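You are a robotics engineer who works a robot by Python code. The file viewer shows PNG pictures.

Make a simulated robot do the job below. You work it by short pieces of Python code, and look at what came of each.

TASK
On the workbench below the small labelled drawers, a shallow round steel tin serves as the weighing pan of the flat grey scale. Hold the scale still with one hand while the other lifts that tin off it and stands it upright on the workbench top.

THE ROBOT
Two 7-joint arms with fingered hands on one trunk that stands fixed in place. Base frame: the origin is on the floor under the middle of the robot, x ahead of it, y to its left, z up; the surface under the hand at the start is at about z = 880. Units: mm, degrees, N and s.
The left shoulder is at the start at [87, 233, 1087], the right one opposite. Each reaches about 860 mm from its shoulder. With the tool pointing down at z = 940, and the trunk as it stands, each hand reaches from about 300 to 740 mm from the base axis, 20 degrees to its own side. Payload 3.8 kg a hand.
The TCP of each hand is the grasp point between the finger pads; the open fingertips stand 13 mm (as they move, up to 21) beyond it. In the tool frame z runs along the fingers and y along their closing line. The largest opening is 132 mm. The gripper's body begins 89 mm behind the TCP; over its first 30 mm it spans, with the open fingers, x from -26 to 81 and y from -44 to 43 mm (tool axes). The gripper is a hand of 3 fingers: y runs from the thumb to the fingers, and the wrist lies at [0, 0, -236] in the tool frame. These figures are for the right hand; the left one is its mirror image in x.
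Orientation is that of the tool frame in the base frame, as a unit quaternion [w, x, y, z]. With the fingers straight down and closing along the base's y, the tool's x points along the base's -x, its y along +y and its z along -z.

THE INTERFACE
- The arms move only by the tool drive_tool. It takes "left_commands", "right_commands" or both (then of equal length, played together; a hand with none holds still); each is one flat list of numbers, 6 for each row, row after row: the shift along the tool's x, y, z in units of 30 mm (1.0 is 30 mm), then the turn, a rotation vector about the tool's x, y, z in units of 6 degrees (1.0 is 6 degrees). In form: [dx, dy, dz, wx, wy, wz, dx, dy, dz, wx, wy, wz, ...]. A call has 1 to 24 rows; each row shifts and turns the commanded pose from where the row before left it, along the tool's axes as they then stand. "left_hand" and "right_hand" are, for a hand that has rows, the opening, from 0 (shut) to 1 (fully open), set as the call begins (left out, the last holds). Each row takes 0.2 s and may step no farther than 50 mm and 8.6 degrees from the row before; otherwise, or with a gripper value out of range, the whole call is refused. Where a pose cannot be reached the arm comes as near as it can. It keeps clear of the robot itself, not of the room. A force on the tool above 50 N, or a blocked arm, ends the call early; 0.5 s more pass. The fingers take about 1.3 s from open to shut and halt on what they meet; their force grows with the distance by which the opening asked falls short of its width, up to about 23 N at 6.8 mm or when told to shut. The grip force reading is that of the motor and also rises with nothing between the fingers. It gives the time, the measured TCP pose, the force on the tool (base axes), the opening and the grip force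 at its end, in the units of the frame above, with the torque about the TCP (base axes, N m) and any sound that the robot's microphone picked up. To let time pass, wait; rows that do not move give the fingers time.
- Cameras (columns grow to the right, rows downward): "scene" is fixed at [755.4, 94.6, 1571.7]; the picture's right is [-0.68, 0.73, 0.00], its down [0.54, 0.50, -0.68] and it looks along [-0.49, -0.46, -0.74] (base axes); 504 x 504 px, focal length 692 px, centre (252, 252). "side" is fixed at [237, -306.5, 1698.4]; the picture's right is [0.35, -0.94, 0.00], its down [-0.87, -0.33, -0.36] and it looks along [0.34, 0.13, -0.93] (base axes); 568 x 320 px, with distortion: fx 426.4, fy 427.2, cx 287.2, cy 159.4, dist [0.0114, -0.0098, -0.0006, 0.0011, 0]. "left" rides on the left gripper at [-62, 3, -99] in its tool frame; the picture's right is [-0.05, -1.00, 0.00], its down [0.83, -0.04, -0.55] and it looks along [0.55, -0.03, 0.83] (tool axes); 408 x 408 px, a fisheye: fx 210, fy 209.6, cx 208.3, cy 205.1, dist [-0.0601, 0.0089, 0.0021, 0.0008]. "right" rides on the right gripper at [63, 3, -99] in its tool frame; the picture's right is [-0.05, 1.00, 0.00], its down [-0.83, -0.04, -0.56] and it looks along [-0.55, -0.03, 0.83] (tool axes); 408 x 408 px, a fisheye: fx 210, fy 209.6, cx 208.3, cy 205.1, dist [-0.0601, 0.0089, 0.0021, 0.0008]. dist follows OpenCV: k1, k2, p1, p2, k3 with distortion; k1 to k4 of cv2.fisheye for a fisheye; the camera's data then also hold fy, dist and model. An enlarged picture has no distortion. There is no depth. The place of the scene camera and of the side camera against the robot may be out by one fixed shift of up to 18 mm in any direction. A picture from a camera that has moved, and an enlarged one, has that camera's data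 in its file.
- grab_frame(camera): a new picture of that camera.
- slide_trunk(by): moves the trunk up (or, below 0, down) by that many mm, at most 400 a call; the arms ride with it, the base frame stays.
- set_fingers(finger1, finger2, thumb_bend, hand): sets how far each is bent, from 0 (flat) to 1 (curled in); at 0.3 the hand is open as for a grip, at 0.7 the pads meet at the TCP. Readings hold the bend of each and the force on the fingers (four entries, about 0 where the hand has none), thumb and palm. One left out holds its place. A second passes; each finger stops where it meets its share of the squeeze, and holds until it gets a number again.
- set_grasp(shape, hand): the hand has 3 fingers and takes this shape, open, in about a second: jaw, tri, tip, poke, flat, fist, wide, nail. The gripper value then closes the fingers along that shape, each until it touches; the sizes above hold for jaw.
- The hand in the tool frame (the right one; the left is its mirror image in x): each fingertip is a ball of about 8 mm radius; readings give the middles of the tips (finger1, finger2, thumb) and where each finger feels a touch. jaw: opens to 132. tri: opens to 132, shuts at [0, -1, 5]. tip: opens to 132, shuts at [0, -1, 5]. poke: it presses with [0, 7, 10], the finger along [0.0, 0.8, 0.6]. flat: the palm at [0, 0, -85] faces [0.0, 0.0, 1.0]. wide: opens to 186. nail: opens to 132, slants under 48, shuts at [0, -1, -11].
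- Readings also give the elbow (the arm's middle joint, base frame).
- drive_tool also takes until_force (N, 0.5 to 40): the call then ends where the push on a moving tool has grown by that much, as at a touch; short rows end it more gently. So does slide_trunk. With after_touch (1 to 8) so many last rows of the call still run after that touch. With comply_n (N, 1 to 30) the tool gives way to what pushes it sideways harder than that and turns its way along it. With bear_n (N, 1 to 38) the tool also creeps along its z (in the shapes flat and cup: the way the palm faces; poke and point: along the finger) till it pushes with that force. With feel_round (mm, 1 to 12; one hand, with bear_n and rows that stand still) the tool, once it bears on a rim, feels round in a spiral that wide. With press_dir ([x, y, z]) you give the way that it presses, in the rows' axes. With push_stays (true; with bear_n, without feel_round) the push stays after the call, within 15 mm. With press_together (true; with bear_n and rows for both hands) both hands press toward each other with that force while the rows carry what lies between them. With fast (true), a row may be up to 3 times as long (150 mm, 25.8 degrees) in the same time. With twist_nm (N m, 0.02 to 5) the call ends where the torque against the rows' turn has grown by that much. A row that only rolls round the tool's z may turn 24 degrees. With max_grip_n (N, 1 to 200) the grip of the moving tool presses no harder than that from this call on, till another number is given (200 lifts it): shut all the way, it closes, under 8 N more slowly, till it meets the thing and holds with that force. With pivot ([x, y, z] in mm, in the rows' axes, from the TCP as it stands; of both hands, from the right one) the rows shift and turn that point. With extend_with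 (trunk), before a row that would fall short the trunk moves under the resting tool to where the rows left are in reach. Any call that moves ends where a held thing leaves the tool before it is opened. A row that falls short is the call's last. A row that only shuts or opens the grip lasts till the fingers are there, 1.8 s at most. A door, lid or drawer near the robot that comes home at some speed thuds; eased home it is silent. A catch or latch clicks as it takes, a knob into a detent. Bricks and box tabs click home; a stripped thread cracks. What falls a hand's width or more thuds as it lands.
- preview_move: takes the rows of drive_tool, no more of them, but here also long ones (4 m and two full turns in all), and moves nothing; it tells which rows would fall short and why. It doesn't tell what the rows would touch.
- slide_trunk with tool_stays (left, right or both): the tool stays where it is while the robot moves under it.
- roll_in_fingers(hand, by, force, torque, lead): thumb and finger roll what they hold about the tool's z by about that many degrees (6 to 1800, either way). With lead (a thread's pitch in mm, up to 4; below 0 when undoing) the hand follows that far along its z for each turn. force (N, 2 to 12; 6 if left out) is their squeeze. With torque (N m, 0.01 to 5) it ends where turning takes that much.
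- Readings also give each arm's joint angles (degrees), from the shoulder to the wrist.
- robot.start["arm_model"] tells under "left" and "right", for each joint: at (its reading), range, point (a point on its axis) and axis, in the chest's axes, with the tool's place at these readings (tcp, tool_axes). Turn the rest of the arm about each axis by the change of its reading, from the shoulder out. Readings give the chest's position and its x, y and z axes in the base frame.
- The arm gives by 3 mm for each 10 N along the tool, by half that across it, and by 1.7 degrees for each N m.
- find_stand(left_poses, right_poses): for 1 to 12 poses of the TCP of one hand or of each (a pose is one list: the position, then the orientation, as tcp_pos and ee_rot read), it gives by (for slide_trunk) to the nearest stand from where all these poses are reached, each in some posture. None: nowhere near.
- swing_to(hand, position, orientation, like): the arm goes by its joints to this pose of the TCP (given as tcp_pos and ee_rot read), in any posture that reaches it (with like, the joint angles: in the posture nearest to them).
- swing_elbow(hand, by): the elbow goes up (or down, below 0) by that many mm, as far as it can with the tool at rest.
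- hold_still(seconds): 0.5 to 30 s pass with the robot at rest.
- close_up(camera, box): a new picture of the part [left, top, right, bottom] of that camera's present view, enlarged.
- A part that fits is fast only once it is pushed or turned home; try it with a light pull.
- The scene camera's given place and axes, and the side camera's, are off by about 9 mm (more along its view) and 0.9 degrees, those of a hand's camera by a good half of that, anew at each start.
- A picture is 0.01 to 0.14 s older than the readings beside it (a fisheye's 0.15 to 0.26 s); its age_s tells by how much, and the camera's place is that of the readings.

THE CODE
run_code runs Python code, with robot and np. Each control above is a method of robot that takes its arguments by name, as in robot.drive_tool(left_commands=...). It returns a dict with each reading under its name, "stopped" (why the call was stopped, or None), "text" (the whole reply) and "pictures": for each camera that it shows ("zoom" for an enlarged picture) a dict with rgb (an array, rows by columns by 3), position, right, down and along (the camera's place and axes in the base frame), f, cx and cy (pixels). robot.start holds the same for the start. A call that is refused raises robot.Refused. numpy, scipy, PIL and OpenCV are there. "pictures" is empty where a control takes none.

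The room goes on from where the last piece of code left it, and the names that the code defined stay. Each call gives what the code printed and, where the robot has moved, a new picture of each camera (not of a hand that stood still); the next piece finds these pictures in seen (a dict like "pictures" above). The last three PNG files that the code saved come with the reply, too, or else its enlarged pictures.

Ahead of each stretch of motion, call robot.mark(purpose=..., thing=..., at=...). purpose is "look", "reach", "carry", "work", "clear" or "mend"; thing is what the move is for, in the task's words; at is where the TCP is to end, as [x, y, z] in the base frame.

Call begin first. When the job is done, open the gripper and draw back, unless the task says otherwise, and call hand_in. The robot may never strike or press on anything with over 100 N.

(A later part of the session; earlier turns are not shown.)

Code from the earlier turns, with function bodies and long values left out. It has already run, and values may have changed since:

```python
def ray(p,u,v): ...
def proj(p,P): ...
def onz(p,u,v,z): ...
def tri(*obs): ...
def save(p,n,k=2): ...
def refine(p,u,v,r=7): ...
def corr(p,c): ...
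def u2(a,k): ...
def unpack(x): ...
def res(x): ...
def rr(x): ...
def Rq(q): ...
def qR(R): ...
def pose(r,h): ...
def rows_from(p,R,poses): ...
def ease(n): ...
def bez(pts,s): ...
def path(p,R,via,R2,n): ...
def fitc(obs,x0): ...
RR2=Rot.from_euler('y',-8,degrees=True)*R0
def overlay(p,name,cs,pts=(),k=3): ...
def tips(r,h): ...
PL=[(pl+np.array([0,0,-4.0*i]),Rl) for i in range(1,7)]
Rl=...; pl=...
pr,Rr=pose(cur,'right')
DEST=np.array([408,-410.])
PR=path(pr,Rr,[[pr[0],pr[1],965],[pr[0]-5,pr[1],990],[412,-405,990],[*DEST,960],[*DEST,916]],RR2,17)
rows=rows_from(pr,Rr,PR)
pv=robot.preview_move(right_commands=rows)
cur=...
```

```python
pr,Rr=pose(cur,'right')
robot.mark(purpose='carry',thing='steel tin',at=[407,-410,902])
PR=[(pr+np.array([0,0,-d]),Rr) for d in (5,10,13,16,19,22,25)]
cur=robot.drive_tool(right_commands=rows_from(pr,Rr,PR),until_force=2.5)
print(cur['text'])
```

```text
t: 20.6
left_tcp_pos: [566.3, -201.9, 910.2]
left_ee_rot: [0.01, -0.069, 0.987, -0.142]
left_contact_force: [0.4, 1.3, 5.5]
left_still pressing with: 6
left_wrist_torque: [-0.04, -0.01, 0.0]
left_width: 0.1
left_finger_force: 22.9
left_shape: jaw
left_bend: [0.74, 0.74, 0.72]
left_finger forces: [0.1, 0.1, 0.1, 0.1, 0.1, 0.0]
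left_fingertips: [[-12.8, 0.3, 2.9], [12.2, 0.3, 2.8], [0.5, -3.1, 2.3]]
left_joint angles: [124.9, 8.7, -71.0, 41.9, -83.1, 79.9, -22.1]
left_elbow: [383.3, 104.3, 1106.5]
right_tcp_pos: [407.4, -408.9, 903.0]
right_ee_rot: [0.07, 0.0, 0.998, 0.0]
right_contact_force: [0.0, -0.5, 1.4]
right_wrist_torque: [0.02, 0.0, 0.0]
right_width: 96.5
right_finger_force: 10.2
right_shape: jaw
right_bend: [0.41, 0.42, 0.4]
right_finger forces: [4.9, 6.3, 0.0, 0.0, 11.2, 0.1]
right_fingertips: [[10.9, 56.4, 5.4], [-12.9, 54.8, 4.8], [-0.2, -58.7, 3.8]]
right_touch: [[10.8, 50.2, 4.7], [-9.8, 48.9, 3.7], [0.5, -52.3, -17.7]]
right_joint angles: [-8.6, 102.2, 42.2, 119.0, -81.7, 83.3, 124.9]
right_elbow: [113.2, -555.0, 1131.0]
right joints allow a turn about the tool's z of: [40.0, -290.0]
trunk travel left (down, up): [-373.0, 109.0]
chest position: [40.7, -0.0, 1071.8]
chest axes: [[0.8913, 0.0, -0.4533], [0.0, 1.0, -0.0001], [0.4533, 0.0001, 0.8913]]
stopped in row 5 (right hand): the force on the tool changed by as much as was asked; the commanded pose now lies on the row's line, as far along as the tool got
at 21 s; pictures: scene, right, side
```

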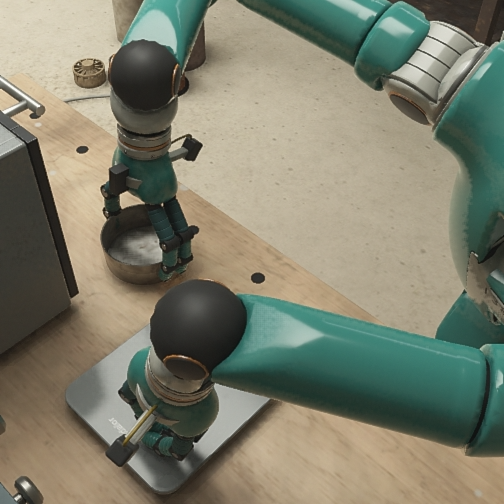

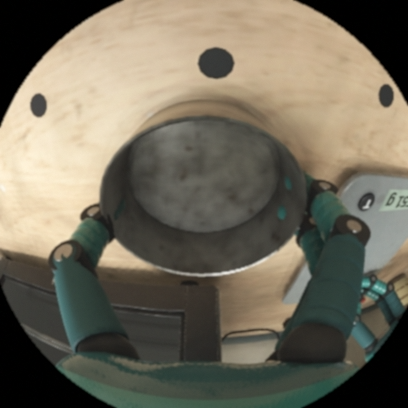

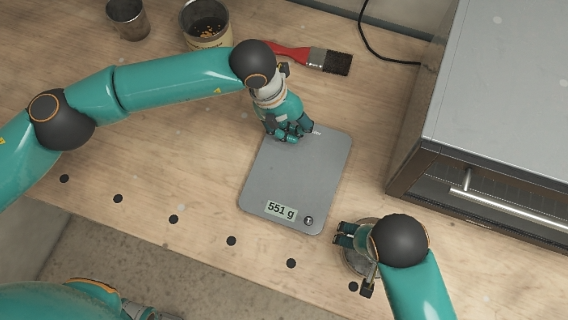

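```python
robot.mark(purpose='clear',thing='steel tin',at=[407,-409,903])
cur=robot.drive_tool(right_commands=[0]*6,right_hand=1.0)
print(cur['t'],cur['right_width'],cur['right_finger forces'],cur['left_contact_force'],cur['stopped'])
if cur['right_width']>125:
    pl,Rl=pose(cur,'left'); pr,Rr=pose(cur,'right')
    robot.mark(purpose='clear',thing='steel tin and scale',at=[385,-405,1020])
    PL=path(pl,Rl,[pl+[0,0,30]],Rl,5); PR=path(pr,Rr,[pr+[0,0,45]],Rr,5)
    cur=robot.drive_tool(left_commands=rows_from(pl,Rl,PL),right_commands=rows_from(pr,Rr,PR))
    print(cur['t'],cur['stopped'])
    if not cur['stopped']:
        pl,Rl=pose(cur,'left'); pr,Rr=pose(cur,'right')
        PL=path(pl,Rl,[pl+[-5,15,50],[520,-90,1020]],Rl,8); PR=path(pr,Rr,[pr+[0,0,40],[385,-405,1020]],Rr,8)
        cur=robot.drive_tool(left_commands=rows_from(pl,Rl,PL),right_commands=rows_from(pr,Rr,PR),left_hand=1.0)
    print(cur['text'])
```

```text
21.9 131.8 [0.0, 0.1, 0.0, 0.0, 0.0, 0.1] [0.2, -0.1, 5.0] None
23.3 None
t: 25.4
left_tcp_pos: [518.4, -91.5, 1020.1]
left_ee_rot: [0.008, -0.069, 0.988, -0.139]
left_contact_force: [-0.2, -0.4, 0.1]
left_wrist_torque: [-0.01, 0.01, -0.01]
left_width: 131.3
left_finger_force: 0.0
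left_shape: jaw
left_bend: [0.3, 0.3, 0.31]
left_finger forces: [0.1, 0.0, 0.0, 0.0, 0.1, 0.0]
left_fingertips: [[-12.4, 72.8, 6.0], [11.7, 72.3, 5.6], [-0.1, -74.7, 3.2]]
left_joint angles: [127.6, 34.4, -64.9, 77.2, -77.1, 89.4, -7.9]
left_elbow: [403.6, 237.2, 1164.7]
right_tcp_pos: [385.1, -402.1, 1019.8]
right_ee_rot: [0.07, 0.0, 0.998, -0.001]
right_contact_force: [0.2, -0.4, 0.1]
right_wrist_torque: [-0.03, 0.01, -0.06]
right_width: 131.7
right_finger_force: 0.0
right_shape: jaw
right_bend: [0.3, 0.3, 0.3]
right_finger forces: [0.0, 0.0, 0.0, 0.1, 0.0, 0.1]
right_fingertips: [[12.4, 74.4, 5.4], [-12.6, 73.8, 5.5], [0.0, -74.3, 3.9]]
right_joint angles: [1.5, 102.9, 54.8, 115.2, -71.4, 103.6, 127.0]
right_elbow: [118.3, -553.6, 1141.9]
left joints allow a turn about the tool's z of: [160.0, -210.0]
right joints allow a turn about the tool's z of: [40.0, -300.0]
trunk travel left (down, up): [-373.0, 109.0]
chest position: [41.1, -0.1, 1071.8]
chest axes: [[0.8912, 0.0, -0.4537], [0.0, 1.0, 0.0], [0.4537, 0.0, 0.8912]]
at 25 s; pictures: scene, right, left, side
```

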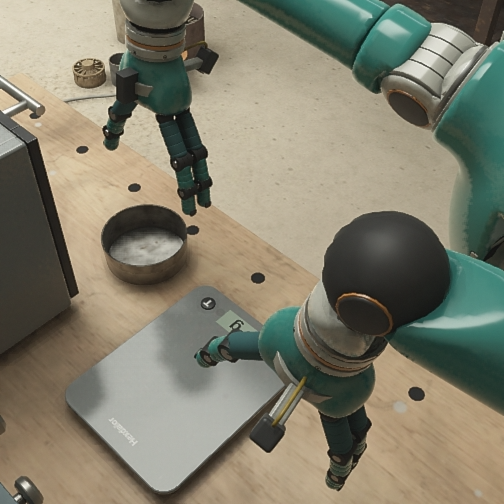

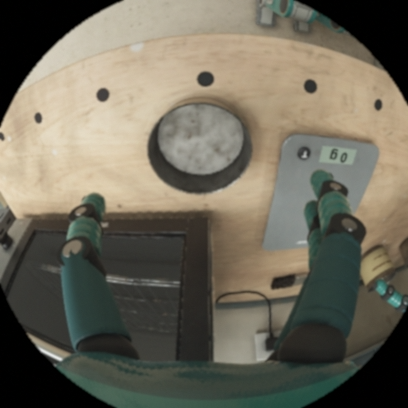

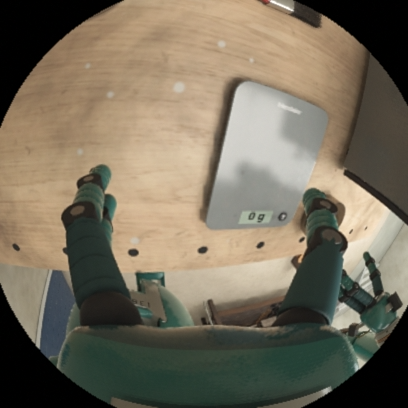

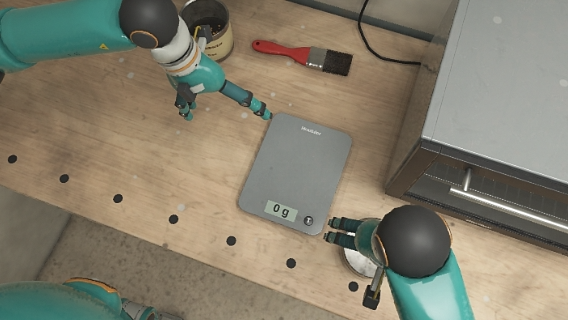

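Request:
hand_in()

```text
Handed in.
```

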